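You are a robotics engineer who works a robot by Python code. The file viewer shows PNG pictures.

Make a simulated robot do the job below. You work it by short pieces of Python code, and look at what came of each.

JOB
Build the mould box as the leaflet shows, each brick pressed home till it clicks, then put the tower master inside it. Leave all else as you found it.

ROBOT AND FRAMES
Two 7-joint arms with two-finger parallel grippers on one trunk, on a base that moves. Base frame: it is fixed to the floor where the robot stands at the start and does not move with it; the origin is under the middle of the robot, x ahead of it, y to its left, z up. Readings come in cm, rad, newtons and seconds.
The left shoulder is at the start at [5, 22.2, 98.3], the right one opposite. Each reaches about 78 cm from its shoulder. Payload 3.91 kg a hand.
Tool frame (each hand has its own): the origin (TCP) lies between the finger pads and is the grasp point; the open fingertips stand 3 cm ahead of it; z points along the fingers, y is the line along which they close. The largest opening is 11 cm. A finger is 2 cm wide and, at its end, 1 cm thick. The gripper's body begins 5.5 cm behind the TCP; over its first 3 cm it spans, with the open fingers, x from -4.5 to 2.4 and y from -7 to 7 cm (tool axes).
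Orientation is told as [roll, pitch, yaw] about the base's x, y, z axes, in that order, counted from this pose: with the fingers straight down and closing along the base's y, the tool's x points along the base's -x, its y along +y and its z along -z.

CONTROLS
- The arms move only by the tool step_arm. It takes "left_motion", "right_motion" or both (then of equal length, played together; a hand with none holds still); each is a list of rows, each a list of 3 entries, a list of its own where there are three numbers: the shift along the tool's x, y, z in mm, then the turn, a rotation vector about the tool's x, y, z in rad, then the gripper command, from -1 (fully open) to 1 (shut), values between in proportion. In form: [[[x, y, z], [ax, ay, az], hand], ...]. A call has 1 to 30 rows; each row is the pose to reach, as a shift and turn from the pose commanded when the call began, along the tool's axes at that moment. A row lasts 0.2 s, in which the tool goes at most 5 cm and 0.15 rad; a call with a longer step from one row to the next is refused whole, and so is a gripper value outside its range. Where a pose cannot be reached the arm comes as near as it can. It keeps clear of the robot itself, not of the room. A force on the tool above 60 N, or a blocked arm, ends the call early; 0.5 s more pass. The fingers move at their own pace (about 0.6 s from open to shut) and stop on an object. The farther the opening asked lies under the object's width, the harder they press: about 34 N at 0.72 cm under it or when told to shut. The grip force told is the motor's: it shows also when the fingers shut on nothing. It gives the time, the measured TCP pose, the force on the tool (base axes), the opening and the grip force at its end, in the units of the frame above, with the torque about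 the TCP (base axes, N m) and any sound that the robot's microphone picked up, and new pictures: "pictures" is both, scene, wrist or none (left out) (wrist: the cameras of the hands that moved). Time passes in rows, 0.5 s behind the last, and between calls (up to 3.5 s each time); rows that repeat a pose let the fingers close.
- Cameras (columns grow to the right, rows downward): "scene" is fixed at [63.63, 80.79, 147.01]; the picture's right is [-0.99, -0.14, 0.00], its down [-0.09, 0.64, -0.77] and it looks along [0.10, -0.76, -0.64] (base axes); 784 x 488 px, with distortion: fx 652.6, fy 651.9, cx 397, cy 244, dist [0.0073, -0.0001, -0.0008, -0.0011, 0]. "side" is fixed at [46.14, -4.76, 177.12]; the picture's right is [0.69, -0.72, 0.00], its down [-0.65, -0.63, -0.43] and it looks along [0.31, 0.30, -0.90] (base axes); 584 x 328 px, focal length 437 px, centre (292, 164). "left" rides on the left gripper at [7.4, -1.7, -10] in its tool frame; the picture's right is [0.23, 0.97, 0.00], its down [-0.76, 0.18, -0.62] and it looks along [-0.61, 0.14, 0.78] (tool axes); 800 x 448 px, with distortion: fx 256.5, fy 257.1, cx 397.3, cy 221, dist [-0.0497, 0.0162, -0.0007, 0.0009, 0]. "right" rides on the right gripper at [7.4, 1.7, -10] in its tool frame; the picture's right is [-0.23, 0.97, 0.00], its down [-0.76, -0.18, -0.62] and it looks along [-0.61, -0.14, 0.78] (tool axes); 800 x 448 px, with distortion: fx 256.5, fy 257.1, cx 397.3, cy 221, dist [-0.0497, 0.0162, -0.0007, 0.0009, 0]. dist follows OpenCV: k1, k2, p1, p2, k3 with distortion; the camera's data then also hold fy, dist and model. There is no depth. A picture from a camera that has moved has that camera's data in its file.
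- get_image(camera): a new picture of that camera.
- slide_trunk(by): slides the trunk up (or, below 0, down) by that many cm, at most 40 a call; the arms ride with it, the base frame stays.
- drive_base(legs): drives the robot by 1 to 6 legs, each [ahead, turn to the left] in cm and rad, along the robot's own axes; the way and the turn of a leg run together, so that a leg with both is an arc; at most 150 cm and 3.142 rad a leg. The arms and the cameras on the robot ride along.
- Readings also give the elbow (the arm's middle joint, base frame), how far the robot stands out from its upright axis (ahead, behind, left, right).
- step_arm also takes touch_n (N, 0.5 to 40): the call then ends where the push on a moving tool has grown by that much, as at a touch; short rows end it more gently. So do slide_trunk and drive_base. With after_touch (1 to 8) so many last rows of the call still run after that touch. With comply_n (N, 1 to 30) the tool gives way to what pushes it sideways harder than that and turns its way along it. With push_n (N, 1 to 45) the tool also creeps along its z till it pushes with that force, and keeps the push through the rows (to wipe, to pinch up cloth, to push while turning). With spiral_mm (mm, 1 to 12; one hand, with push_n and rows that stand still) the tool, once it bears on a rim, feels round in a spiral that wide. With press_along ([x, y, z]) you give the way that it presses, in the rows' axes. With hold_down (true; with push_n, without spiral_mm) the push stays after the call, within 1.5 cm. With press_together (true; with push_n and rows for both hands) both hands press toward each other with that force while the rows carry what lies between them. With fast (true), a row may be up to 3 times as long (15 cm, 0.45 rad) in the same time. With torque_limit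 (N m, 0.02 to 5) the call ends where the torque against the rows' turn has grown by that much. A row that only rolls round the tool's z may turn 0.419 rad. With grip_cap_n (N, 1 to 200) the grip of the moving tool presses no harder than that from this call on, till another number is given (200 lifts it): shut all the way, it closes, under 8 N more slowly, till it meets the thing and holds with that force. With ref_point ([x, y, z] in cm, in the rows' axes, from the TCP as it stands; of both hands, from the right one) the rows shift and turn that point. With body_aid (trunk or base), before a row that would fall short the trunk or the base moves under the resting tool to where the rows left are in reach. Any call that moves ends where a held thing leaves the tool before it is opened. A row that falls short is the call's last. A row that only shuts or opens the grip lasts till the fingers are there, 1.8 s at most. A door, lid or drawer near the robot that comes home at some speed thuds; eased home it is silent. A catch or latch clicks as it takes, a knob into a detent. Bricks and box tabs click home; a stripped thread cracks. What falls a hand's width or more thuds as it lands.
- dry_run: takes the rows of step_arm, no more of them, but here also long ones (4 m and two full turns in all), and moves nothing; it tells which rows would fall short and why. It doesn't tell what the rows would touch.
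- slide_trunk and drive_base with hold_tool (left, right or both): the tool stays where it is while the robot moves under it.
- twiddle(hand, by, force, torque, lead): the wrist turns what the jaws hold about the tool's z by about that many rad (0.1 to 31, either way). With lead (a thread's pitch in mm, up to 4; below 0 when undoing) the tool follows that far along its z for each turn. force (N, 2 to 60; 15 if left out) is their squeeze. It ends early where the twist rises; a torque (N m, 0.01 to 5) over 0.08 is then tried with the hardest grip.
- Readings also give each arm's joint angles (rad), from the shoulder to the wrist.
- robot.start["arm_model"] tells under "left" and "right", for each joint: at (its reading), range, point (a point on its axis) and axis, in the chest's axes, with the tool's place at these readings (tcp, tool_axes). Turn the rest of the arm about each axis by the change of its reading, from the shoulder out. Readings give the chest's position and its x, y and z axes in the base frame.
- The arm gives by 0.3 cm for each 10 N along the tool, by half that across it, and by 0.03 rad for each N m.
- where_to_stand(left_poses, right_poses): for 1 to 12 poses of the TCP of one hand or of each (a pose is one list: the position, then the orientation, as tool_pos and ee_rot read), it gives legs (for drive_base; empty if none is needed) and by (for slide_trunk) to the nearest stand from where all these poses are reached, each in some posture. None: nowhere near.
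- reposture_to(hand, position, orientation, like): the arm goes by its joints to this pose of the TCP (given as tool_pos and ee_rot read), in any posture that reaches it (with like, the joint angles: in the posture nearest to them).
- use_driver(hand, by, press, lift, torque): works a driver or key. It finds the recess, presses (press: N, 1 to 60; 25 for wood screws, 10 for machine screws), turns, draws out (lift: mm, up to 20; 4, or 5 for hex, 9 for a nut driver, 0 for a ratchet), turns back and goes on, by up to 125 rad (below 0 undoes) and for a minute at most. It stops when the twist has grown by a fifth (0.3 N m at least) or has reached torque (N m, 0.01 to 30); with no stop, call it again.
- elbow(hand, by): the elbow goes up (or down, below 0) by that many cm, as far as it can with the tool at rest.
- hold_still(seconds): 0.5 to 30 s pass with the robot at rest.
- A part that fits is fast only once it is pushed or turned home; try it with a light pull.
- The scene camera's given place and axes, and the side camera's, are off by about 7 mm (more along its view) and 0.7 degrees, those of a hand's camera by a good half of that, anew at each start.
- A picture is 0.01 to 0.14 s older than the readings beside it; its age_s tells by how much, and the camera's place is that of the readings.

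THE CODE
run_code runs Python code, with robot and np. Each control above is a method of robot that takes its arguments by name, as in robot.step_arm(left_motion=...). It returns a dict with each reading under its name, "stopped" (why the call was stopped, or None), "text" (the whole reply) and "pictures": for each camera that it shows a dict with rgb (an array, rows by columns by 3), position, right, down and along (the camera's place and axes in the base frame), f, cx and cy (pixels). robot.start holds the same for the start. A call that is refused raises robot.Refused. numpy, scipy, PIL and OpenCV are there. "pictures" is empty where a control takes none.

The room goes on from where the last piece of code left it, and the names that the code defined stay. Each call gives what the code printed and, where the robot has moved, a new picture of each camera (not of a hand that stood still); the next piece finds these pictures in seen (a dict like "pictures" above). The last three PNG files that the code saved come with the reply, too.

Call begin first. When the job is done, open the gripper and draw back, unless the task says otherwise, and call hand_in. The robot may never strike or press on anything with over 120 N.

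Request:
begin()

```text
The code runs in /workdir/runs/start0.
time_s: 0.0
left_tool_pos: [49.02, 28.11, 102.27]
left_ee_rot: [0.0, 0.002, -0.001]
left_wrist_force: [-1.0, -0.6, -0.7]
left_torque: [0.02, -0.01, 0.01]
left_width: 11.03
left_finger_force: 0.0
left_joint angles: [2.021, 0.726, -1.518, 1.241, 1.792, -2.011, 0.572]
left_elbow: [26.16, 40.35, 108.73]
right_tool_pos: [38.6, -11.73, 99.16]
right_ee_rot: [0.001, 0.001, 0.002]
right_wrist_force: [-0.1, -0.6, 0.1]
right_torque: [0.03, 0.02, 0.01]
right_width: 11.0
right_finger_force: 0.1
right_joint angles: [1.813, 0.55, -1.197, 1.758, -1.246, 2.011, -1.82]
right_elbow: [30.39, -36.2, 105.33]
trunk travel left (down, up): [-22.5, 25.7]
robot x, y, heading: [-0.12, 0.26, -0.003]
stands out: [53.7, 29.3, 46.7, 43.0]
chest position: [-0.03, 0.03, 98.4]
chest axes: [[1.0, 0.0, 0.0], [0.0, 1.0, 0.0], [0.0, 0.0, 1.0]]
at 0 s; pictures: scene, right, left, side
```

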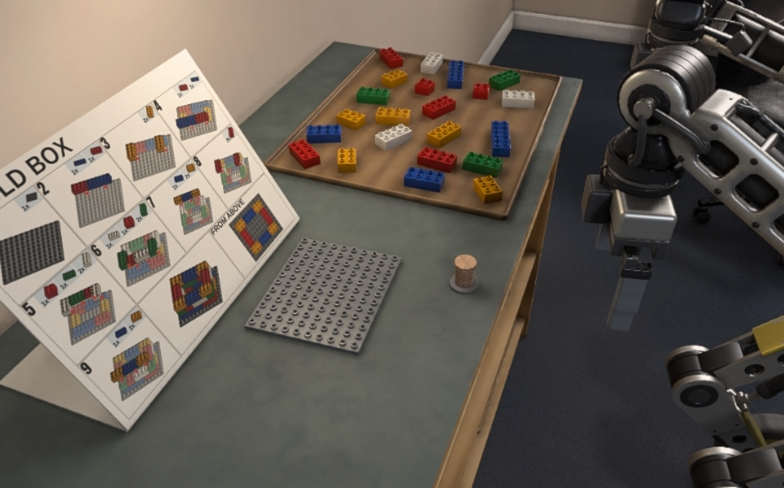

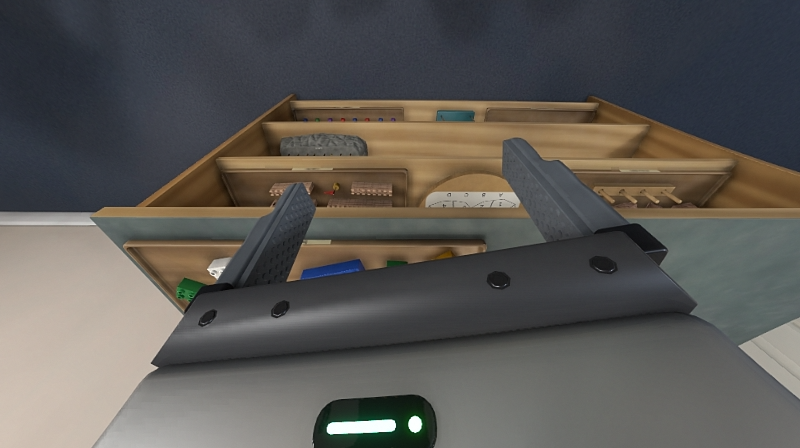

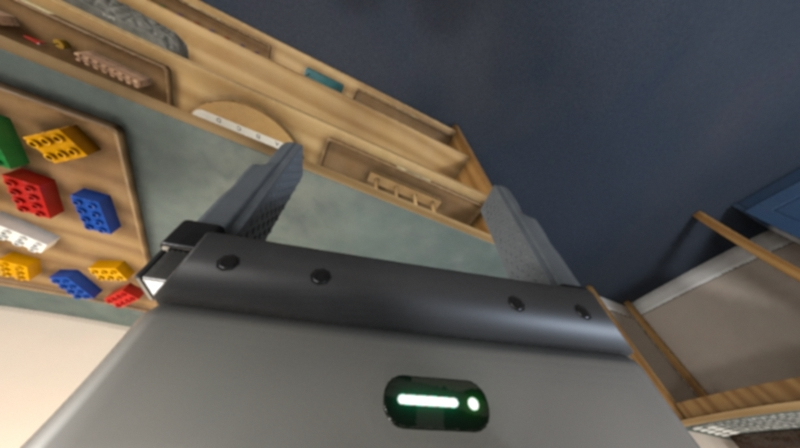

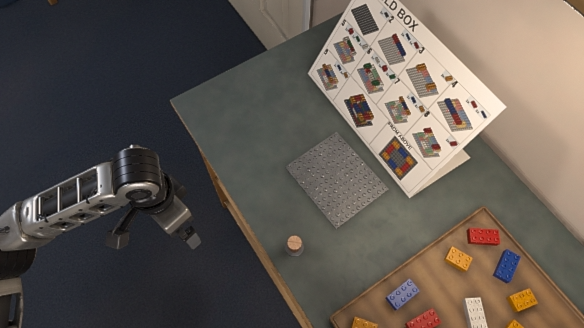

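```python
import numpy as np, cv2
from PIL import Image
st=robot.start
print(st.keys())
for k,v in st['pictures'].items():
    print(k,{a:(b if a!='rgb' else b.shape) for a,b in v.items()})
print(st['arm_model'])
im=st['pictures']['scene']['rgb']
Image.fromarray(im[40:440,0:310]).resize((1240,1600),Image.LANCZOS).save('a.png')
Image.fromarray(im[30:230,250:590]).resize((1360,800),Image.LANCZOS).save('b.png')
```

```text
dict_keys(['stopped', 'text', 'time_s', 'left_tool_pos', 'left_ee_rot', 'left_wrist_force', 'left_torque', 'left_width', 'left_finger_force', 'left_joint angles', 'left_elbow', 'right_tool_pos', 'right_ee_rot', 'right_wrist_force', 'right_torque', 'right_width', 'right_finger_force', 'right_joint angles', 'right_elbow', 'trunk travel left (down, up)', 'robot x, y, heading', 'stands out', 'chest position', 'chest axes', 'pictures', 'arm_model'])
scene {'position': array([ 63.63,  80.79, 147.01]), 'right': array([-0.9907, -0.1361,  0.    ]), 'down': array([-0.0873,  0.6357, -0.767 ]), 'along': array([ 0.1044, -0.7599, -0.6416]), 'f': 652.6, 'cx': 397.0, 'cy': 244.0, 'fy': 651.9, 'dist': array([ 0.0073, -0.0001, -0.0008, -0.0011,  0.    ]), 'model': 'radial', 'age_s': 0.095, 'rgb': (488, 784, 3)}
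right {'position': array([ 31.18,  -9.99, 109.15]), 'right': array([ 2.270e-01,  9.739e-01, -8.000e-04]), 'down': array([ 0.7614, -0.1769,  0.6237]), 'along': array([ 0.6073, -0.1422, -0.7817]), 'f': 256.5, 'cx': 397.3, 'cy': 221.0, 'fy': 257.1, 'dist': array([-0.0497,  0.0162, -0.0007,  0.0009,  0.    ]), 'model': 'radial', 'age_s': 0.101, 'rgb': (448, 800, 3)}
left {'position': array([ 41.56,  26.49, 112.23]), 'right': array([-0.2275,  0.9738,  0.0018]), 'down': array([0.7639, 0.1774, 0.6205]), 'along': array([ 0.6039,  0.1427, -0.7842]), 'f': 256.5, 'cx': 397.3, 'cy': 221.0, 'fy': 257.1, 'dist': array([-0.0497,  0.0162, -0.0007,  0.0009,  0.    ]), 'model': 'radial', 'age_s': 0.081, 'rgb': (448, 800, 3)}
side {'position': array([ 46.14,  -4.76, 177.12]), 'right': array([ 0.6949, -0.7191,  0.    ]), 'down': array([-0.6502, -0.6282, -0.4273]), 'along': array([ 0.3073,  0.2969, -0.9041]), 'f': 436.6, 'cx': 292.0, 'cy': 164.0, 'age_s': 0.1, 'rgb': (328, 584, 3)}
{'left': {'at': [2.02161, 0.72658, -1.51774, 1.24006, 1.79298, -2.0101, 0.57282], 'range': [[-1.15192, 2.96706], [-0.40143, 2.56563], [-2.56563, 2.56563], [0.03491, 2.51327], [-2.86234, 2.86234], [-2.00713, 2.00713], [-3.00197, 3.00197]], 'point': [[5.0, 15.78, 0.0], [5.0, 22.22, 0.0], [11.01, 28.16, 2.91], [26.17, 40.5, 10.36], [34.09, 37.72, 14.67], [49.0, 28.12, 22.98], [48.99, 28.12, 17.48]], 'axis': [[0.0, -1.0, 0.0], [-0.4357, 0.0, 0.9001], [-0.6728, -0.6643, -0.3257], [0.4668, -0.0396, -0.8835], [-0.7614, 0.4902, -0.4242], [-0.5418, -0.8405, 0.001], [0.0015, 0.0002, 1.0]], 'slides': [False, False, False, False, False, False, False], 'tcp': [48.97, 28.12, 3.98], 'tool_axes': [[-1.0, -0.0003, 0.0015], [-0.0003, 1.0, -0.0002], [-0.0015, -0.0002, -1.0]]}, 'right': {'at': [1.81375, 0.54995, -1.19695, 1.75737, -1.24564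, 2.00992, -1.82125], 'range': [[-1.15192, 2.96706], [-0.40143, 2.56563], [-2.56563, 2.56563], [0.03491, 2.51327], [-2.86234, 2.86234], [-2.00713, 2.00713], [-3.00197, 3.00197]], 'point': [[5.0, -15.78, 0.0], [5.0, -22.22, 0.0], [12.39, -26.89, 1.83], [30.4, -36.19, 7.05], [34.23, -28.84, 11.54], [38.62, -11.67, 19.87], [38.62, -11.67, 14.37]], 'axis': [[0.0, -1.0, 0.0], [0.2405, 0.0, -0.9706], [0.8276, -0.5226, 0.2051], [-0.4092, -0.3114, 0.8577], [0.2243, 0.8768, 0.4253], [-0.9688, 0.2477, 0.0002], [-0.0002, 0.0002, -1.0]], 'slides': [False, False, False, False, False, False, False], 'tcp': [38.62, -11.67, 0.87], 'tool_axes': [[-1.0, -0.0001, 0.0002], [-0.0001, 1.0, 0.0002], [-0.0002, 0.0002, -1.0]]}}
at 0 s; pictures: a.png, b.png
```

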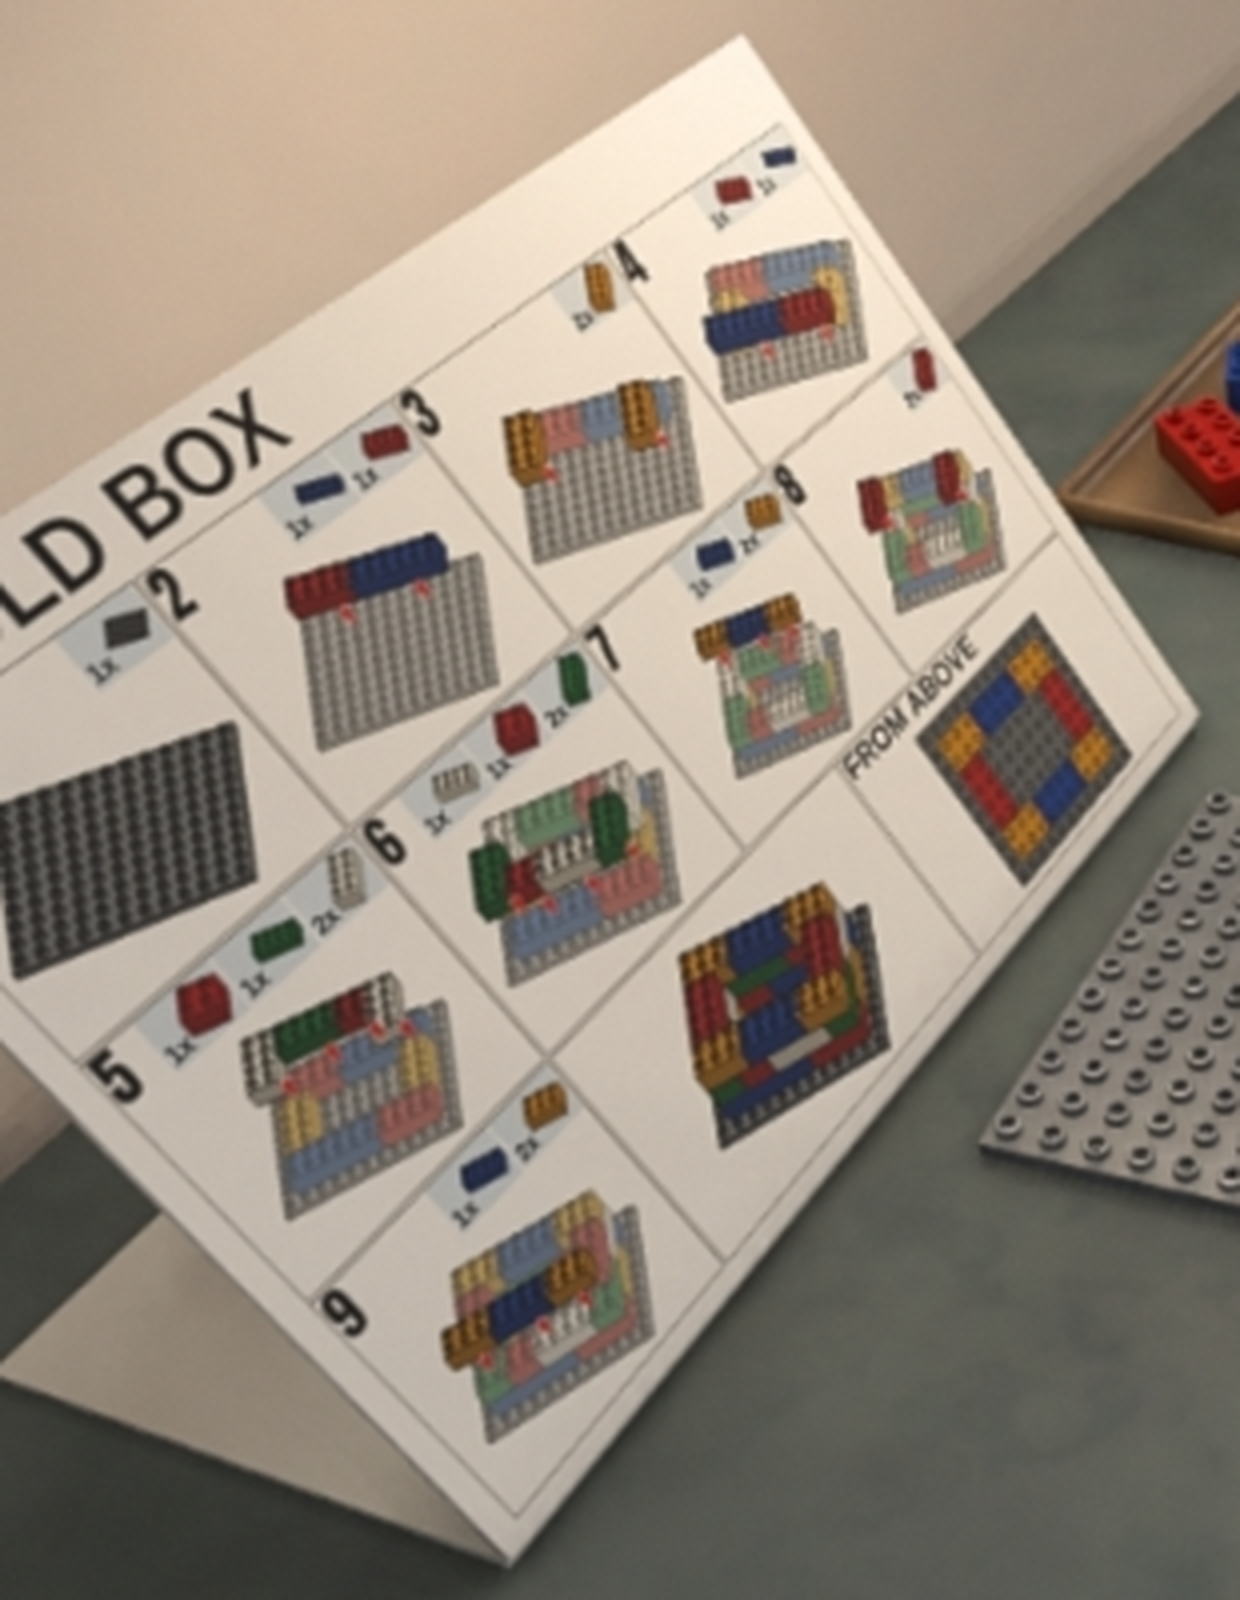

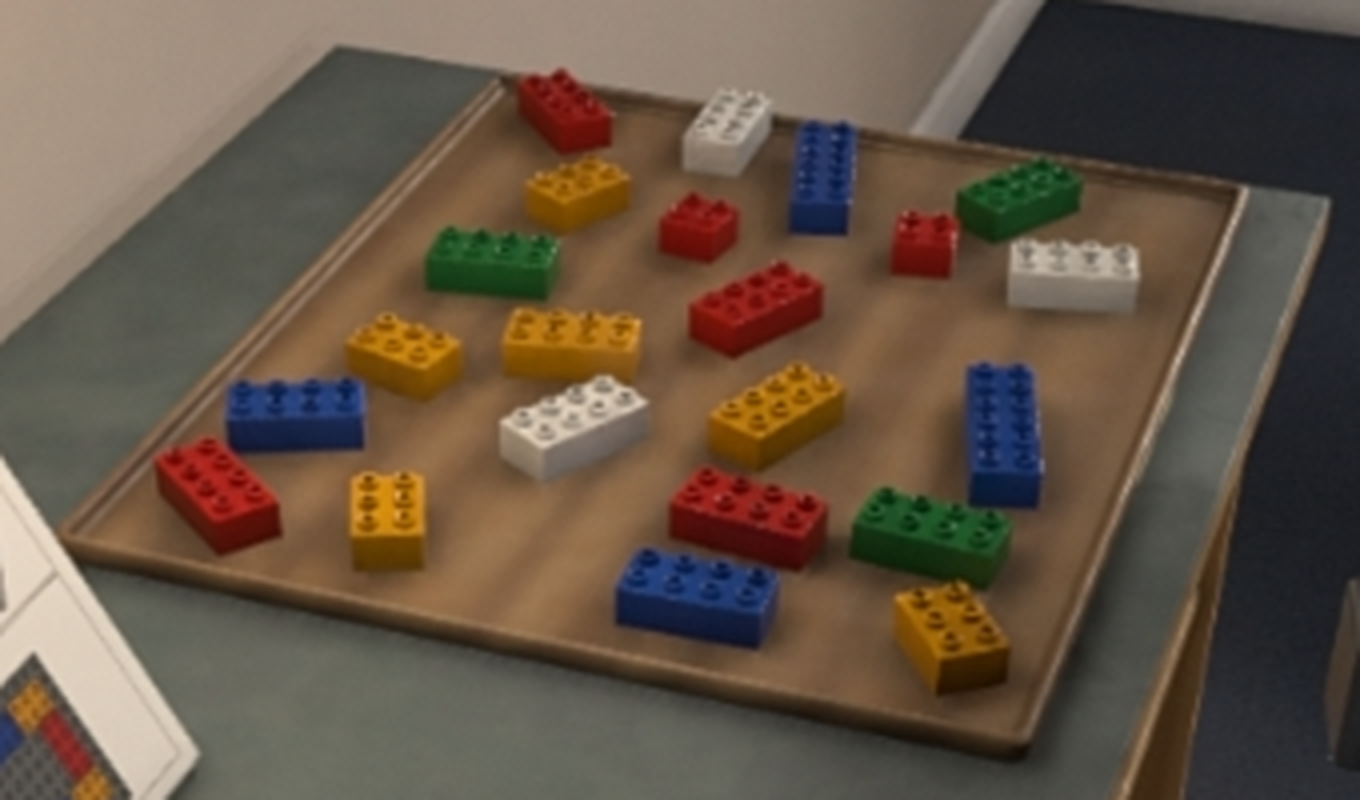

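```python
from scipy.spatial.transform import Rotation as Rot
def camK(c):
    return np.array([[c['f'],0,c['cx']],[0,c.get('fy',c['f']),c['cy']],[0,0,1.]]), np.array(c.get('dist',np.zeros(5)),float)
def camR(c): return np.array([c['right'],c['down'],c['along']],float)  # world->cam
def ray(c,uv):
    K,D=camK(c)
    p=cv2.undistortPointsIter(np.array(uv,float).reshape(-1,1,2),K,D,None,None,(3,50,1e-9)).reshape(-1,2)
    d=np.c_[p,np.ones(len(p))]@camR(c)
    return d/np.linalg.norm(d,axis=1)[:,None]
def onz(c,uv,z):
    d=ray(c,uv); o=np.array(c['position'],float)
    return o+d*((z-o[2])/d[:,2])[:,None]
def proj(c,P):
    K,D=camK(c); P=np.array(P,float).reshape(-1,3)
    q=(P-np.array(c['position']))@camR(c).T
    return cv2.projectPoints(q,np.zeros(3),np.zeros(3),K,D)[0].reshape(-1,2)
def tri(obs):
    A=np.zeros((3,3));b=np.zeros(3)
    for c,uv in obs:
        d=ray(c,uv)[0];M=np.eye(3)-np.outer(d,d);A+=M;b+=M@np.array(c['position'])
    p=np.linalg.solve(A,b)
    return p,[float(np.linalg.norm(proj(c,p)[0]-uv)) for c,uv in obs]
np.set_printoptions(precision=3,suppress=True,linewidth=160)
S=st['pictures']['scene'];Sd=st['pictures']['side']
Image.fromarray(Sd['rgb'][0:328,250:584]).resize((1336,1312),Image.LANCZOS).save('a.png')
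Image.fromarray(S['rgb'][220:370,230:500]).resize((1350,750),Image.LANCZOS).save('b.png')
for n,a,b in [('plate far-left',(246,326),(337,132)),('plate near-left',(359,351),(287,167)),('plate near-right',(403,257),(336,228)),('plate far right',(302,238),(388,189)),('tower top',(465,260),(294,242)),('leaf bl',(128,430),(308,73)),('leaf br',(299,219),(409,197)),('leaf tr',(186,49),(507,107)),('tray fl',(266,164),(484,207)),('tray nl',(507,218),(331,317))]:
    print(n,tri([(S,a),(Sd,b)]))
```

```text
plate far-left (array([91.954, 24.267, 82.804]), [1.9622741862598223, 1.0223776272403977])
plate near-left (array([76.377, 26.513, 82.845]), [3.0934271149698445, 1.6446427196353326])
plate near-right (array([73.085,  8.105, 83.361]), [2.6624095701201096, 1.758943643155238])
plate far right (array([88.834,  5.647, 83.131]), [0.6686446361129005, 0.41003628446539003])
tower top (array([63.756, 11.918, 87.106]), [1.630145484522717, 1.0584680095818135])
leaf bl (array([100.17 ,  41.683,  82.761]), [1.4757618961196126, 0.5988511222057759])
leaf br (array([90.583,  0.938, 83.083]), [1.0723096460974921, 0.7086731598133525])
leaf tr (array([105.143,  -2.769, 108.928]), [0.20627763287946047, 0.1100336353074092])
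tray fl (array([ 99.995, -12.751,  83.906]), [1.1130412830730494, 0.8252769903722454])
tray nl (array([58.089, -3.54 , 83.417]), [4.052275342431344, 3.164606163974808])
at 0 s; pictures: a.png, b.png
```

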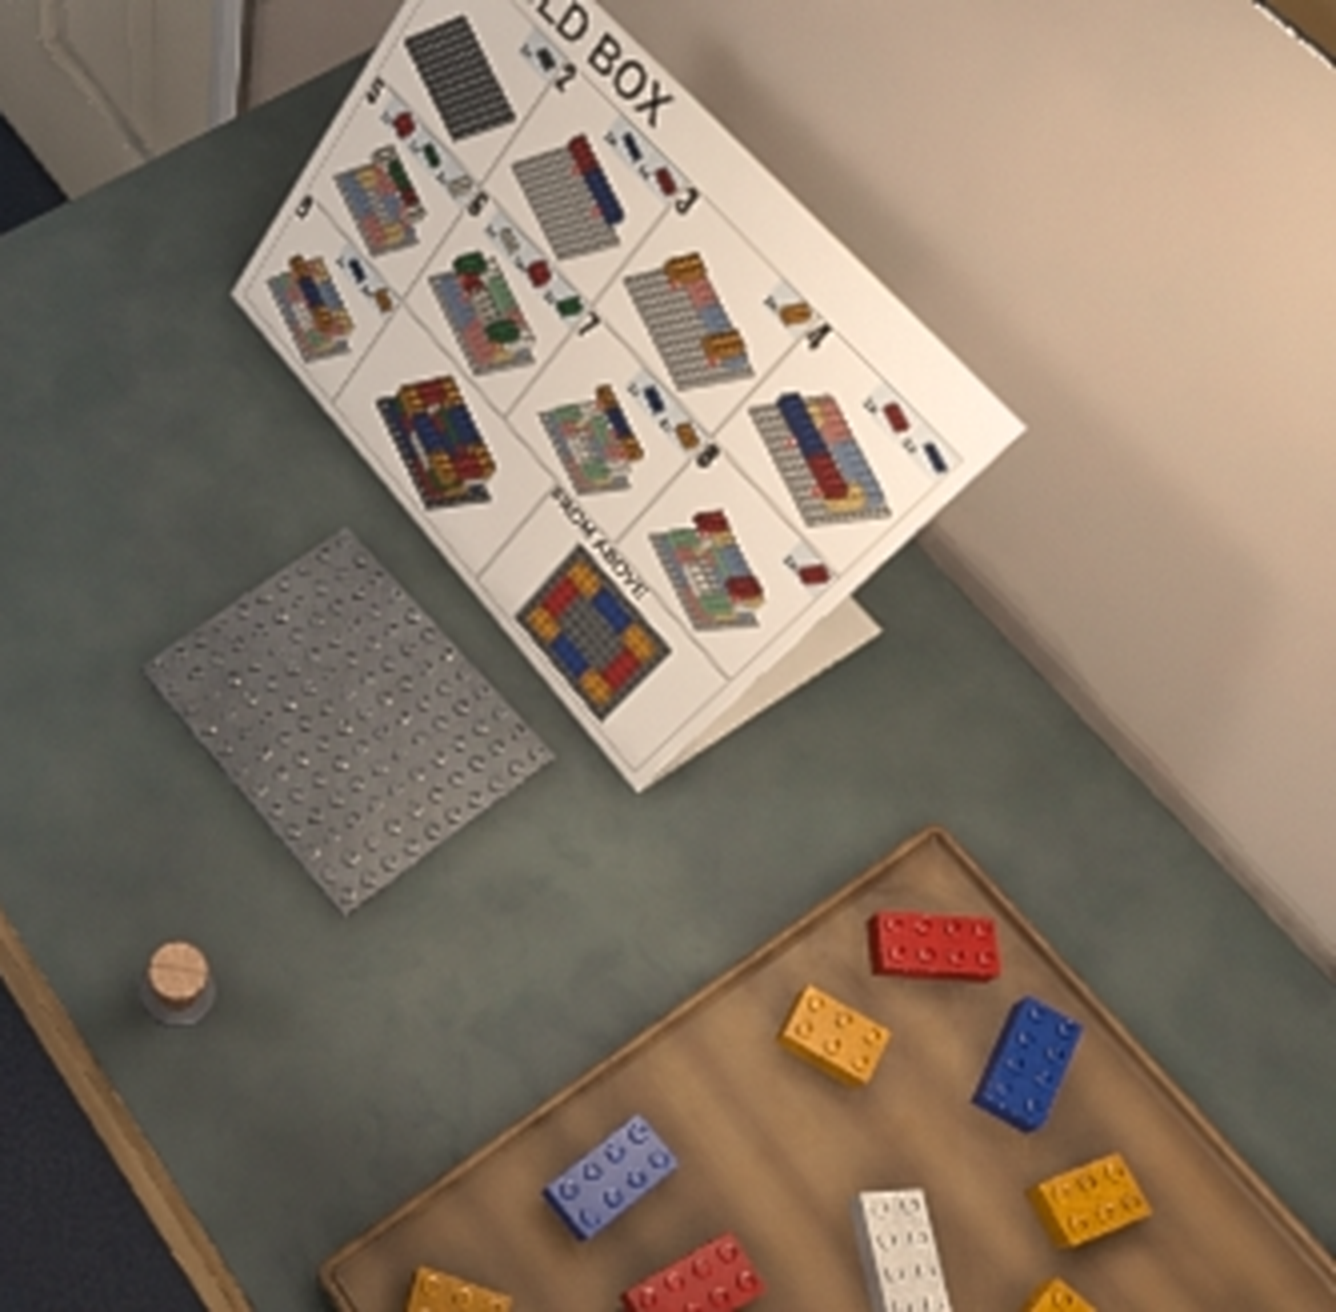

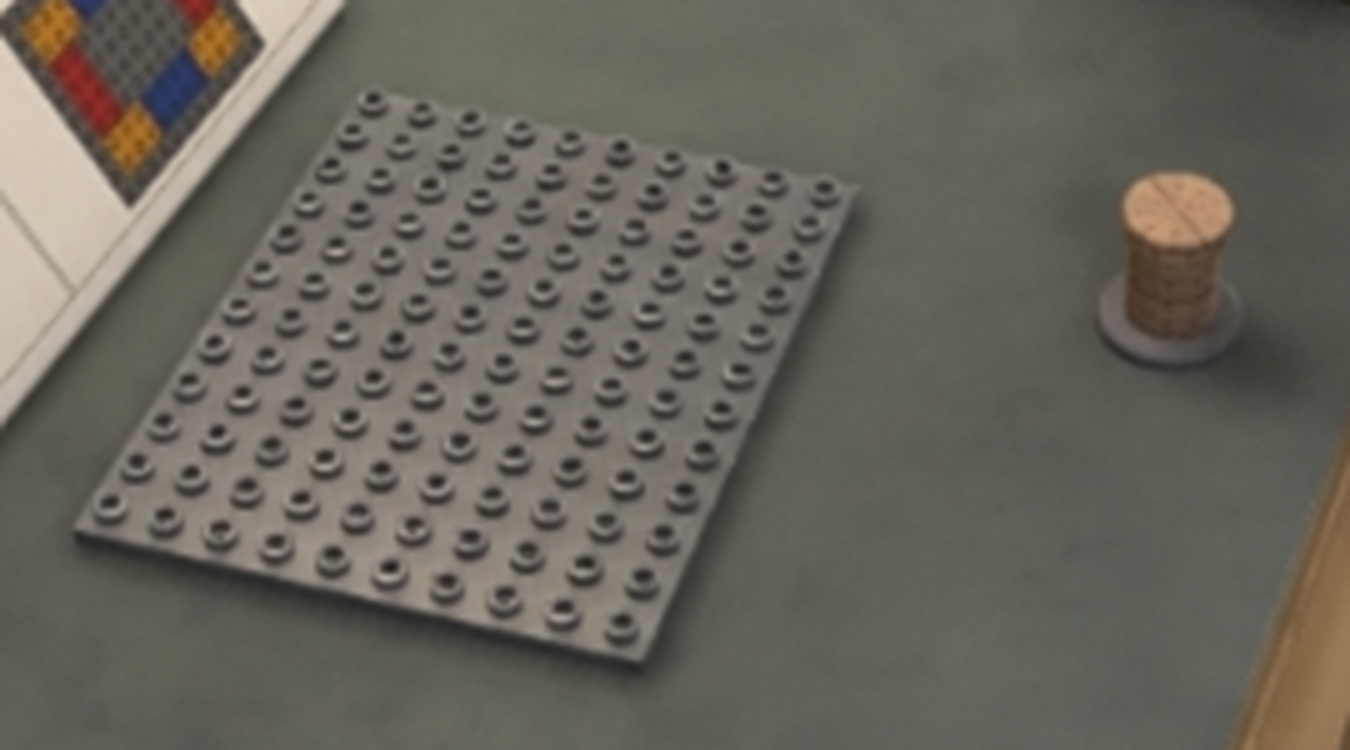

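```python
ZT=82.6
print('table edge',onz(S,[(582,79),(560,150),(500,312),(436,487),(334,42),(240,122)],ZT))
print('tray',onz(S,[(266,164),(507,218),(561,76),(375,49)],ZT+1))
bpx={'R4a':(565,100),'W4a':(728,115),'B6a':(825,165),'G4a':(1020,190),'Y3a':(578,182),'R2a':(700,215),'R2b':(925,233),'W4b':(1073,260),'G4b':(493,250),'R4b':(756,296),'Y3b':(403,345),'Y4a':(573,330),'B4a':(296,400),'W4c':(575,413),'Y4b':(777,402),'B6b':(1003,422),'R4c':(217,483),'Y3c':(387,505),'R4d':(748,505),'G4c':(932,525),'B4b':(698,582),'Y3d':(950,625)}
rough={k:onz(S,[(250+u/4,30+v/4)],ZT+2.3)[0] for k,(u,v) in bpx.items()}
for k,p in rough.items(): print(k,p)
def rectify(c,O,ex,ey,w,h,s):
    X,Y=np.meshgrid(np.arange(int(w*s))/s,np.arange(int(h*s))/s)
    P=np.array(O)+X[...,None]*np.array(ex)+Y[...,None]*np.array(ey)
    K,D=camK(c); q=(P.reshape(-1,3)-np.array(c['position']))@camR(c).T
    x=q[:,0]/q[:,2];y=q[:,1]/q[:,2];r2=x*x+y*y
    f=1+D[0]*r2+D[1]*r2**2+D[4]*r2**3
    xd=x*f+2*D[2]*x*y+D[3]*(r2+2*x*x);yd=y*f+D[2]*(r2+2*y*y)+2*D[3]*x*y
    u=(K[0,0]*xd+K[0,2]);v=(K[1,1]*yd+K[1,2]);u[q[:,2]<=0]=-10
    return cv2.remap(np.ascontiguousarray(c['rgb']),u.reshape(X.shape).astype(np.float32),v.reshape(X.shape).astype(np.float32),cv2.INTER_CUBIC)
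bl=np.array([100.17,41.68,82.76]);br=np.array([90.58,0.94,83.08]);tr=np.array([105.14,-2.77,108.93])
Lex=(br-bl)/np.linalg.norm(br-bl);Ley=(br-tr)/np.linalg.norm(br-tr);LO=bl+(tr-br)
Image.fromarray(rectify(S,LO,Lex,Ley,42,30,36)).save('a.png')
print(robot.where_to_stand(right_poses=[[list(rough[k]+[0,0,2]),[0,0,0]] for k in ['R4c']] ) if False else '')
for k in ['R4c','B4a','R4a','Y3d','G4b']:
    r=robot.where_to_stand(right_poses=[list(rough[k]+[0,0,2])+[0,0,0]])
    print(k,r)
```

```text
table edge [[ 41.432 -57.198  82.6  ]
 [ 47.804 -26.602  82.6  ]
 [ 58.172  16.969  82.6  ]
 [ 64.499  43.909  82.6  ]
 [ 99.756 -69.493  82.6  ]
 [109.978 -28.552  82.6  ]]
tray [[ 99.955 -13.064  83.6  ]
 [ 57.491  -3.081  83.6  ]
 [ 46.208 -55.933  83.6  ]
 [ 88.799 -64.508  83.6  ]]
R4a [ 84.106 -58.786  84.9  ]
W4a [ 74.766 -58.059  84.9  ]
B6a [ 68.948 -52.412  84.9  ]
G4a [ 58.44  -50.787  84.9  ]
Y3a [ 81.925 -48.524  84.9  ]
R2a [ 75.045 -45.539  84.9  ]
R2b [ 63.27  -45.081  84.9  ]
W4b [ 55.678 -43.091  84.9  ]
G4b [ 85.153 -40.143  84.9  ]
R4b [ 71.359 -37.059  84.9  ]
Y3b [ 87.845 -29.761  84.9  ]
Y4a [ 79.909 -32.366  84.9  ]
B4a [ 91.813 -23.917  84.9  ]
W4c [ 78.705 -24.532  84.9  ]
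Y4b [ 69.479 -26.82   84.9  ]
B6b [ 58.967 -26.423  84.9  ]
R4c [ 93.694 -16.276  84.9  ]
Y3c [ 85.819 -15.524  84.9  ]
R4d [ 70.023 -17.703  84.9  ]
G4c [ 61.908 -17.178  84.9  ]
B4b [ 71.581 -11.365  84.9  ]
Y3d [60.893 -9.622 84.9  ]

R4c {'stopped': None, 'text': 'legs: [[0.0, 0.464], [33.54, 0.0], [0.0, 0.059]]\nby: 10.0', 'legs': [[0.0, 0.464], [33.54, 0.0], [0.0, 0.059]], 'by': 10.0, 'pictures': {}}
B4a {'stopped': None, 'text': 'legs: [[0.0, -0.588], [27.04, 0.0], [0.0, 1.635]]\nby: 10.0', 'legs': [[0.0, -0.588], [27.04, 0.0], [0.0, 1.635]], 'by': 10.0, 'pictures': {}}
R4a {'stopped': None, 'text': 'legs: [[0.0, -1.25], [47.43, 0.0], [0.0, 2.297]]\nby: 10.0', 'legs': [[0.0, -1.25], [47.43, 0.0], [0.0, 2.297]], 'by': 10.0, 'pictures': {}}
Y3d {'stopped': None, 'text': 'legs: [[15.0, 0.0]]\nby: 0.0', 'legs': [[15.0, 0.0]], 'by': 0.0, 'pictures': {}}
G4b {'stopped': None, 'text': 'legs: [[0.0, -0.588], [27.04, 0.0], [0.0, 1.112]]\nby: 10.0', 'legs': [[0.0, -0.588], [27.04, 0.0], [0.0, 1.112]], 'by': 10.0, 'pictures': {}}
at 0 s; pictures: scene, side, a.png
```

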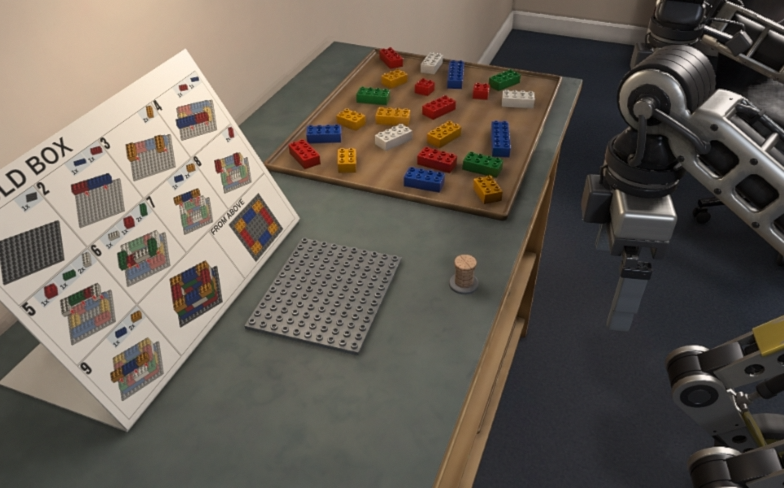

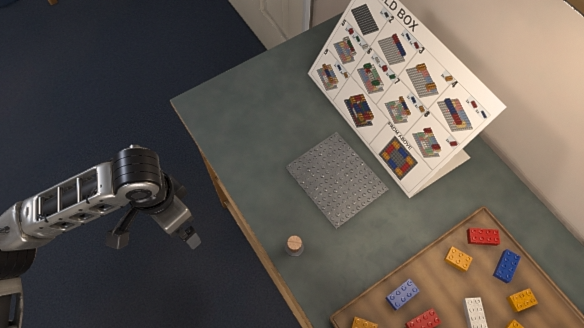

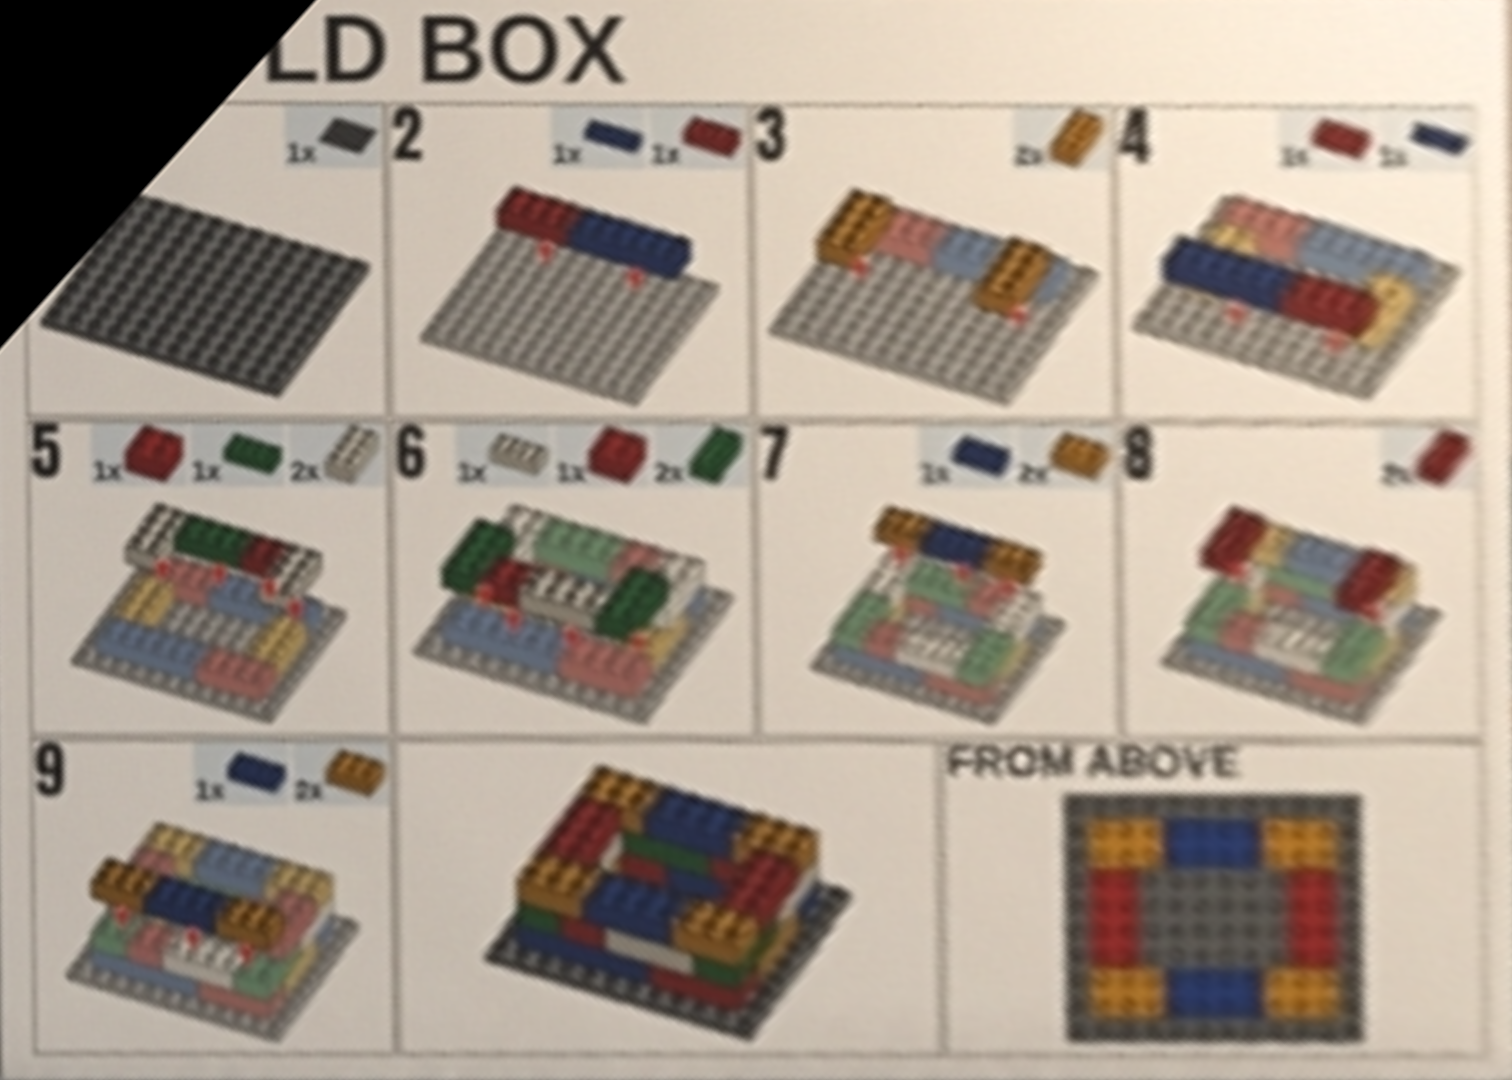

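```python
R0=np.diag([-1.,1,-1])
def rpy2R(e): return Rot.from_euler('xyz',e).as_matrix()@R0
def R2rpy(R): return Rot.from_matrix(R@R0.T).as_euler('xyz')
def Rdown(yaw): return rpy2R([0,0,yaw])
last=dict(st); GR={'left':-1.,'right':-1.}
def upd(r):
    global last
    last={**last,**r}; return r
def pose(h='right'): return np.array(last[h+'_tool_pos'],float),rpy2R(last[h+'_ee_rot'])
def rows_to(h,p,R,g=None,v=4.0,w=0.13,hold=0,nmin=1,rv=None):
    p0,Rr=pose(h); g=GR[h] if g is None else g
    d=Rr.T@(np.array(p,float)-p0)
    if rv is None: rv=Rot.from_matrix(Rr.T@R).as_rotvec()
    n=int(max(nmin,np.ceil(np.linalg.norm(d)/v),np.ceil(np.linalg.norm(rv)/w)))
    rows=[[list(map(float,d*10*i/n)),list(map(float,rv*i/n)),float(g)] for i in range(1,n+1)]
    return rows+[rows[-1]]*hold
def brief(h='right'):
    print(h,'pos',last[h+'_tool_pos'],'rot',last[h+'_ee_rot'],'F',last[h+'_wrist_force'],'w',last[h+'_width'],'q',last[h+'_joint angles'],'stop',last['stopped'])
def move(h,p,R,g=None,v=4.0,w=0.13,hold=0,quiet=False,**kw):
    while True:
        rows=rows_to(h,p,R,g,v,w,hold)
        part=len(rows)>30
        r=upd(robot.step_arm(**{h+'_motion':rows[:30]},**kw))
        if g is not None: GR[h]=g
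        if r['stopped'] or not part: break
    if r['stopped'] or not quiet: brief(h)
    return r
def pic(c='right'): return robot.get_image(camera=c)['pictures'][c]
def save(im,n='a.png',s=1,box=None):
    if isinstance(im,dict): im=im['rgb']
    if box: im=im[box[1]:box[3],box[0]:box[2]]
    I=Image.fromarray(np.ascontiguousarray(im))
    if s!=1: I=I.resize((int(I.width*s),int(I.height*s)),Image.LANCZOS)
    I.save(n)
print(onz(S,[(513,28),(645,40),(700,220)],0))
r=upd(robot.slide_trunk(by=12)); print(r['text'])
p,_=pose('right')
r=move('right',p,rpy2R([0,0.6,0]))
print(r['text'])
p,_=pose('left')
r=move('left',p+[-8,0,0],rpy2R([0,0,1.2]))
```

```text
[[  47.421 -296.13     0.   ]
 [ -25.785 -288.538    0.   ]
 [ -20.797 -122.016    0.   ]]
time_s: 2.0
left_tool_pos: [48.93, 28.09, 114.23]
left_ee_rot: [0.0, 0.002, 0.001]
left_wrist_force: [0.2, 0.5, -0.7]
left_torque: [0.02, -0.03, -0.03]
left_width: 11.03
left_finger_force: 0.1
left_joint angles: [2.021, 0.728, -1.517, 1.239, 1.792, -2.011, 0.572]
left_elbow: [26.45, 40.53, 120.51]
right_tool_pos: [38.7, -11.59, 111.07]
right_ee_rot: [0.001, 0.001, 0.002]
right_wrist_force: [0.1, 0.1, 0.0]
right_torque: [-0.02, 0.01, 0.01]
right_width: 11.0
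right_finger_force: 0.0
right_joint angles: [1.812, 0.55, -1.197, 1.759, -1.246, 2.009, -1.82]
right_elbow: [30.23, -36.17, 117.62]
trunk travel left (down, up): [-34.5, 13.7]
robot x, y, heading: [-0.12, 0.26, -0.003]
stands out: [53.7, 29.3, 46.7, 43.0]
chest position: [0.09, 0.03, 110.32]
chest axes: [[1.0, 0.0, -0.0001], [0.0, 1.0, 0.0], [0.0001, 0.0, 1.0]]
right pos [38.54, -11.56, 111.22] rot [-0.002, 0.596, -0.001] F [0.1, -0.3, 0.3] w 11.0 q [2.079, 0.417, -1.806, 1.337, -0.618, 2.018, -2.121] stop None
time_s: 3.5
left_tool_pos: [48.93, 28.06, 114.27]
left_ee_rot: [0.0, 0.002, -0.001]
left_wrist_force: [0.1, -0.1, -0.9]
left_torque: [0.0, 0.02, 0.01]
left_width: 11.03
left_finger_force: 0.1
left_joint angles: [2.021, 0.726, -1.517, 1.239, 1.792, -2.011, 0.572]
left_elbow: [26.45, 40.53, 120.51]
right_tool_pos: [38.54, -11.56, 111.22]
right_ee_rot: [-0.002, 0.596, -0.001]
right_wrist_force: [0.1, -0.3, 0.3]
right_torque: [-0.02, 0.0, 0.0]
right_width: 11.0
right_finger_force: 0.1
right_joint angles: [2.079, 0.417, -1.806, 1.337, -0.618, 2.018, -2.121]
right_elbow: [29.71, -32.63, 123.49]
right joints allow a turn about the tool's z of: [5.585, -0.873]
trunk travel left (down, up): [-34.5, 13.7]
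robot x, y, heading: [-0.12, 0.26, -0.003]
stands out: [55.0, 29.3, 46.7, 39.5]
chest position: [0.08, 0.02, 110.32]
chest axes: [[1.0, 0.0, 0.0], [0.0, 1.0, 0.0001], [0.0, -0.0001, 1.0]]
left pos [40.92, 28.13, 114.31] rot [0.0, -0.004, 1.203] F [0.2, 0.1, 0.7] w 11.03 q [2.381, 0.913, -1.904, 1.632, 2.07, -1.864, 1.913] stop None
at 6 s; pictures: scene, right, left, side
```

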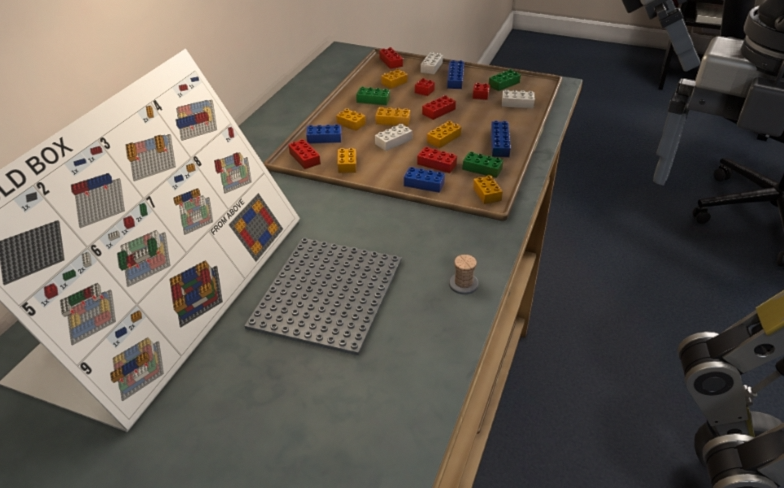

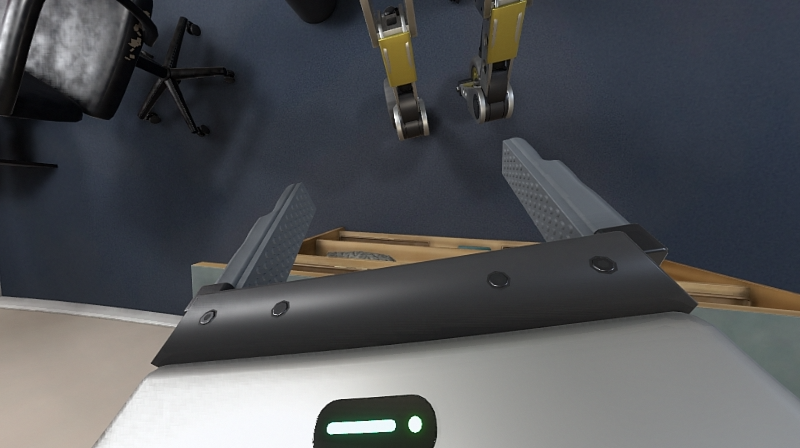

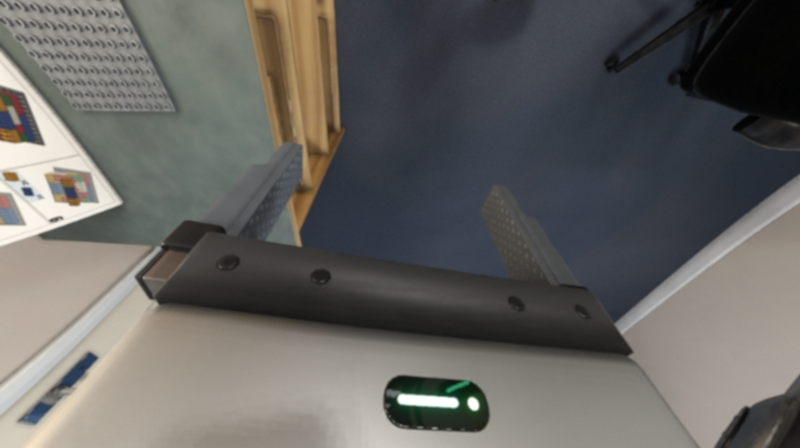

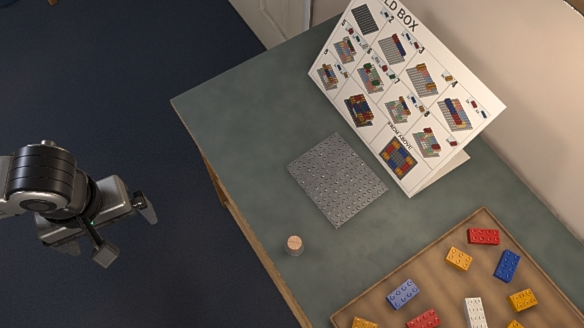

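```python
print(onz(seen['right'],[(234,76),(205,131),(152,118),(195,28),(310,22),(55,166)],0))
print(onz(seen['right'],[(155,35),(110,120)],55))
print('knees',onz(seen['right'],[(400,138),(428,134),(478,122),(512,116)],40))
print(onz(seen['left'],[(610,66),(678,78),(615,322),(790,185)],0))
print(onz(seen['left'],[(735,130),(690,92)],60))
AM=st['arm_model']
def fk(h,q):
    m=AM[h];R=np.eye(3);t=np.zeros(3);pts=[];axs=[]
    for i in range(7):
        a=np.array(m['axis'][i]);a=a/np.linalg.norm(a);c=np.array(m['point'][i])
        pts.append(R@c+t);axs.append(R@a)
        Ri=Rot.from_rotvec(a*(q[i]-m['at'][i])).as_matrix()
        t=t+R@(c-Ri@c);R=R@Ri
    return R@np.array(m['tcp'])+t,R@np.array(m['tool_axes']).T,np.array(pts),np.array(axs)
p,R,pts,_=fk('right',last['right_joint angles']);print(p+last['chest position'],R2rpy(R),pts[3]+last['chest position'])
from scipy.optimize import least_squares
def ik(h,p,R,q0,wreg=0.05,marg=0.03):
    lo,hi=np.array(AM[h]['range']).T;lo=lo+marg;hi=hi-marg
    q0=np.clip(q0,lo+1e-3,hi-1e-3)
    def f(q):
        a,b,_,_=fk(h,q);return np.r_[a-p,30*Rot.from_matrix(b@R.T).as_rotvec(),wreg*(q-q0)]
    def J(q):
        a,b,P,A=fk(h,q);return np.vstack([np.cross(A,a-P).T,30*A.T,wreg*np.eye(7)])
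    s=least_squares(f,q0,J,bounds=(lo,hi),max_nfev=60)
    return s.x,np.linalg.norm(s.fun[:6]),fk(h,s.x)[2][3]
def tochest(p,R,x,y,hd,z):
    C=Rot.from_euler('z',hd).as_matrix();return C.T@(np.array(p)-[x,y,z]),C.T@R
TH=np.arctan2(-(64.5-41.43),43.9+57.2);print(TH)
eu=np.array([np.cos(TH),np.sin(TH),0]);ev=np.array([-np.sin(TH),np.cos(TH),0]);E0=np.array([54.1,0,0])
def uv(p): return np.array([(np.array(p)-E0)@eu,(np.array(p)-E0)@ev])
def xy(u,v,z=0): return E0+u*eu+v*ev+[0,0,z]
for k,p in rough.items(): print(k,uv(p))
print([uv(p) for p in [(91.95,24.27,0),(76.38,26.5,0),(73.09,8.1,0),(88.83,5.65,0),(63.76,11.9,0),bl,br]])
```

```text
[[ -42.947  -98.353    0.   ]
 [ -19.846 -122.066    0.   ]
 [ -34.568 -153.571    0.   ]
 [ -72.532 -114.976    0.   ]
 [ -57.073  -52.311    0.   ]
 [ -22.996 -227.921    0.   ]]
[[ -25.133  -81.875   55.   ]
 [  -5.278 -105.166   55.   ]]
knees [[ 17.464 -16.318  40.   ]
 [ 18.158  -7.353  40.   ]
 [ 17.837   8.353  40.   ]
 [ 18.228  18.571  40.   ]]
[[ -48.01    47.663   -0.   ]
 [ -79.515   56.474    0.   ]
 [-133.414  268.301    0.   ]
 [-170.668  123.935    0.   ]]
[[-42.711  53.989  60.   ]
 [-26.269  42.721  60.   ]]
[ 38.603 -11.558 111.247] [-0.003  0.595 -0.001] [ 29.769 -32.511 123.503]
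-0.2243485634765453
R4a [ 42.332 -50.638]
W4a [ 33.065 -52.006]
B6a [ 26.136 -47.796]
G4a [ 15.53  -48.549]
Y3a [ 37.923 -41.117]
R2a [ 30.551 -39.738]
R2b [ 18.969 -41.912]
W4b [ 11.125 -41.66 ]
G4b [ 39.206 -32.228]
R4b [ 25.071 -32.29 ]
Y3b [ 39.521 -21.508]
Y4a [ 32.362 -25.813]
B4a [ 42.088 -14.928]
W4c [ 29.446 -18.443]
Y4b [ 20.96  -22.726]
B6b [ 10.624 -24.678]
R4c [42.223 -7.059]
Y3c [34.378 -8.078]
R4d [ 19.462 -13.717]
G4c [ 11.434 -15.01 ]
B4b [19.571 -7.191]
Y3d [ 8.763 -7.869]
[array([31.502, 32.082]), array([15.826, 30.793]), array([16.712, 12.122]), array([32.603, 13.235]), array([ 6.771, 13.751]), array([35.643, 50.885]), array([35.357,  9.032])]
at 6 s; pictures: none, as the robot has not moved
```

```python
qs=np.array([1.812, 0.55, -1.197, 1.759, -1.246, 1.95, -1.82])
def test(u0,v0,phi,z,P,yaw):
    c=xy(u0,v0);p,R=tochest(P,Rdown(yaw),c[0],c[1],TH+phi,z)
    q,e,el=ik('right',p,R,qs);return q,e,el[2]+z
for (u0,v0,phi,z) in [(-33,14,0.6,115),(-33,14,0.8,115),(-33,8,1.0,115),(-33,14,0.8,120)]:
    print('stand',u0,v0,phi,z)
    for (u,v) in [(29,29),(19,15)]:
        for zz in (87,97):
          for yaw in (0,np.pi/2,-np.pi/2):
            q,e,el=test(u0,v0,phi,z,xy(u,v,zz),TH+yaw);print('  ',u,v,zz,round(yaw,2),q,round(e,2),round(el))
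    print([k for k,p in rough.items() if test(u0,v0,phi,z,p+[0,0,2],TH)[1]<0.05])
```

```text
stand -33 14 0.6 115
   29 29 87 0 [ 1.394  0.406 -1.535  0.812 -1.666  1.434 -2.132] 0.0 110
   29 29 87 1.57 [ 1.775  0.493 -2.259  1.461 -1.571  0.961 -2.972] 10.73 119
   29 29 87 -1.57 [ 1.381  0.406 -1.501  0.812 -1.694  1.446 -0.563] 0.0 110
   29 29 97 0 [ 1.557  0.44  -1.493  0.883 -1.626  1.618 -2.101] 0.0 115
   29 29 97 1.57 [ 1.812  0.593 -1.953  1.521 -1.571  1.293 -2.972] 11.74 120
   29 29 97 -1.57 [ 1.548  0.44  -1.473  0.883 -1.643  1.626 -0.531] 0.0 115
   19 15 87 0 [ 1.302  1.028 -1.521  1.778 -1.744  1.424 -1.783] 0.0 111
   19 15 87 1.57 [ 2.026  0.785 -2.536  1.95  -1.62   0.889 -2.972] 5.17 123
   19 15 87 -1.57 [ 1.242  1.025 -1.443  1.777 -1.769  1.455 -0.218] 0.0 110
   19 15 97 0 [ 1.475  1.05  -1.416  1.824 -1.599  1.652 -1.773] 0.0 114
   19 15 97 1.57 [ 1.893  0.99  -1.954  2.022 -1.571  1.422 -2.972] 6.85 120
   19 15 97 -1.57 [ 1.465  1.05  -1.404  1.824 -1.603  1.657 -0.202] 0.0 114
['W4c', 'Y4b', 'B6b', 'Y3c', 'R4d', 'G4c', 'B4b', 'Y3d']
stand -33 14 0.8 115
   29 29 87 0 [ 1.35   0.802 -1.5    1.161 -1.677  1.429 -1.98 ] 0.0 110
   29 29 87 1.57 [ 1.869  0.761 -2.376  1.592 -1.571  0.953 -2.972] 8.93 120
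   29 29 87 -1.57 [ 1.323  0.8   -1.451  1.161 -1.705  1.448 -0.412] 0.0 110
   29 29 97 0 [ 1.521  0.83  -1.449  1.215 -1.632  1.639 -1.961] 0.0 114
   29 29 97 1.57 [ 1.877  0.882 -2.011  1.65  -1.571  1.34  -2.972] 10.05 120
   29 29 97 -1.57 [ 1.505  0.829 -1.421  1.214 -1.648  1.65  -0.391] 0.0 114
   19 15 87 0 [ 1.309  1.362 -1.585  1.95  -1.724  1.341 -1.735] 0.0 113
   19 15 87 1.57 [ 2.075  1.178 -2.536  2.07  -1.744  1.077 -2.972] 4.57 120
   19 15 87 -1.57 [ 1.284  1.362 -1.557  1.95  -1.727  1.346 -0.165] 0.0 113
   19 15 97 0 [ 1.492  1.398 -1.449  1.998 -1.565  1.616 -1.742] 0.0 115
   19 15 97 1.57 [ 2.197  1.279 -2.265  2.157 -1.571  1.44  -2.972] 6.14 120
   19 15 97 -1.57 [ 1.492  1.398 -1.45   1.998 -1.565  1.616 -0.171] 0.0 115
['W4c', 'Y4b', 'B6b', 'Y3c', 'R4d', 'G4c', 'B4b', 'Y3d']
stand -33 8 1.0 115
   29 29 87 0 [ 1.331  0.965 -1.491  1.2   -1.656  1.412 -1.905] 0.0 111
   29 29 87 1.57 [ 1.868  0.938 -2.346  1.573 -1.571  1.021 -2.972] 7.9 119
   29 29 87 -1.57 [ 1.309  0.964 -1.454  1.2   -1.674  1.424 -0.336] 0.0 110
   29 29 97 0 [ 1.51   0.995 -1.438  1.253 -1.628  1.638 -1.888] 0.0 114
   29 29 97 1.57 [ 1.884  1.041 -1.998  1.628 -1.571  1.393 -2.972] 8.81 119
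   29 29 97 -1.57 [ 1.495  0.994 -1.414  1.253 -1.64   1.647 -0.318] 0.0 114
   19 15 87 0 [ 1.331  1.503 -1.635  1.994 -1.714  1.302 -1.631] 0.0 114
   19 15 87 1.57 [ 2.131  1.388 -2.536  2.071 -1.753  1.187 -2.972] 3.35 117
   19 15 87 -1.57 [ 1.323  1.503 -1.626  1.993 -1.714  1.302 -0.06 ] 0.0 114
   19 15 97 0 [ 1.517  1.546 -1.481  2.042 -1.556  1.603 -1.645] 0.0 115
   19 15 97 1.57 [ 2.425  1.456 -2.445  2.149 -1.571  1.532 -2.972] 4.41 118
   19 15 97 -1.57 [ 1.517  1.546 -1.481  2.042 -1.556  1.603 -0.075] 0.0 115
['W4c', 'Y4b', 'R4c', 'Y3c', 'R4d', 'G4c', 'B4b', 'Y3d']
stand -33 14 0.8 120
   29 29 87 0 [ 1.267  0.758 -1.522  1.081 -1.692  1.326 -2.009] 0.0 113
   29 29 87 1.57 [ 1.797  0.694 -2.472  1.523 -1.571  0.802 -2.972] 8.5 124
   29 29 87 -1.57 [ 1.239  0.757 -1.467  1.081 -1.726  1.347 -0.442] 0.0 113
   29 29 97 0 [ 1.434  0.826 -1.475  1.205 -1.656  1.534 -1.965] 0.0 117
   29 29 97 1.57 [ 1.899  0.828 -2.225  1.635 -1.571  1.133 -2.972] 9.48 126
   29 29 97 -1.57 [ 1.412  0.824 -1.436  1.205 -1.678  1.549 -0.396] 0.0 117
   19 15 87 0 [ 1.211  1.311 -1.632  1.882 -1.795  1.212 -1.727] 0.0 117
   19 15 87 1.57 [ 1.913  1.131 -2.536  1.982 -1.81   0.935 -2.972] 3.7 123
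   19 15 87 -1.57 [ 1.166  1.311 -1.58   1.882 -1.802  1.224 -0.159] 0.0 116
   19 15 97 0 [ 1.402  1.392 -1.522  1.989 -1.646  1.476 -1.741] 0.0 119
   19 15 97 1.57 [ 2.243  1.205 -2.536  2.131 -1.652  1.209 -2.972] 5.4 126
   19 15 97 -1.57 [ 1.392  1.391 -1.51   1.989 -1.647  1.478 -0.171] 0.0 119
['W4c', 'Y4b', 'B6b', 'Y3c', 'R4d', 'G4c', 'B4b', 'Y3d']
at 6 s; pictures: none, as the robot has not moved
```

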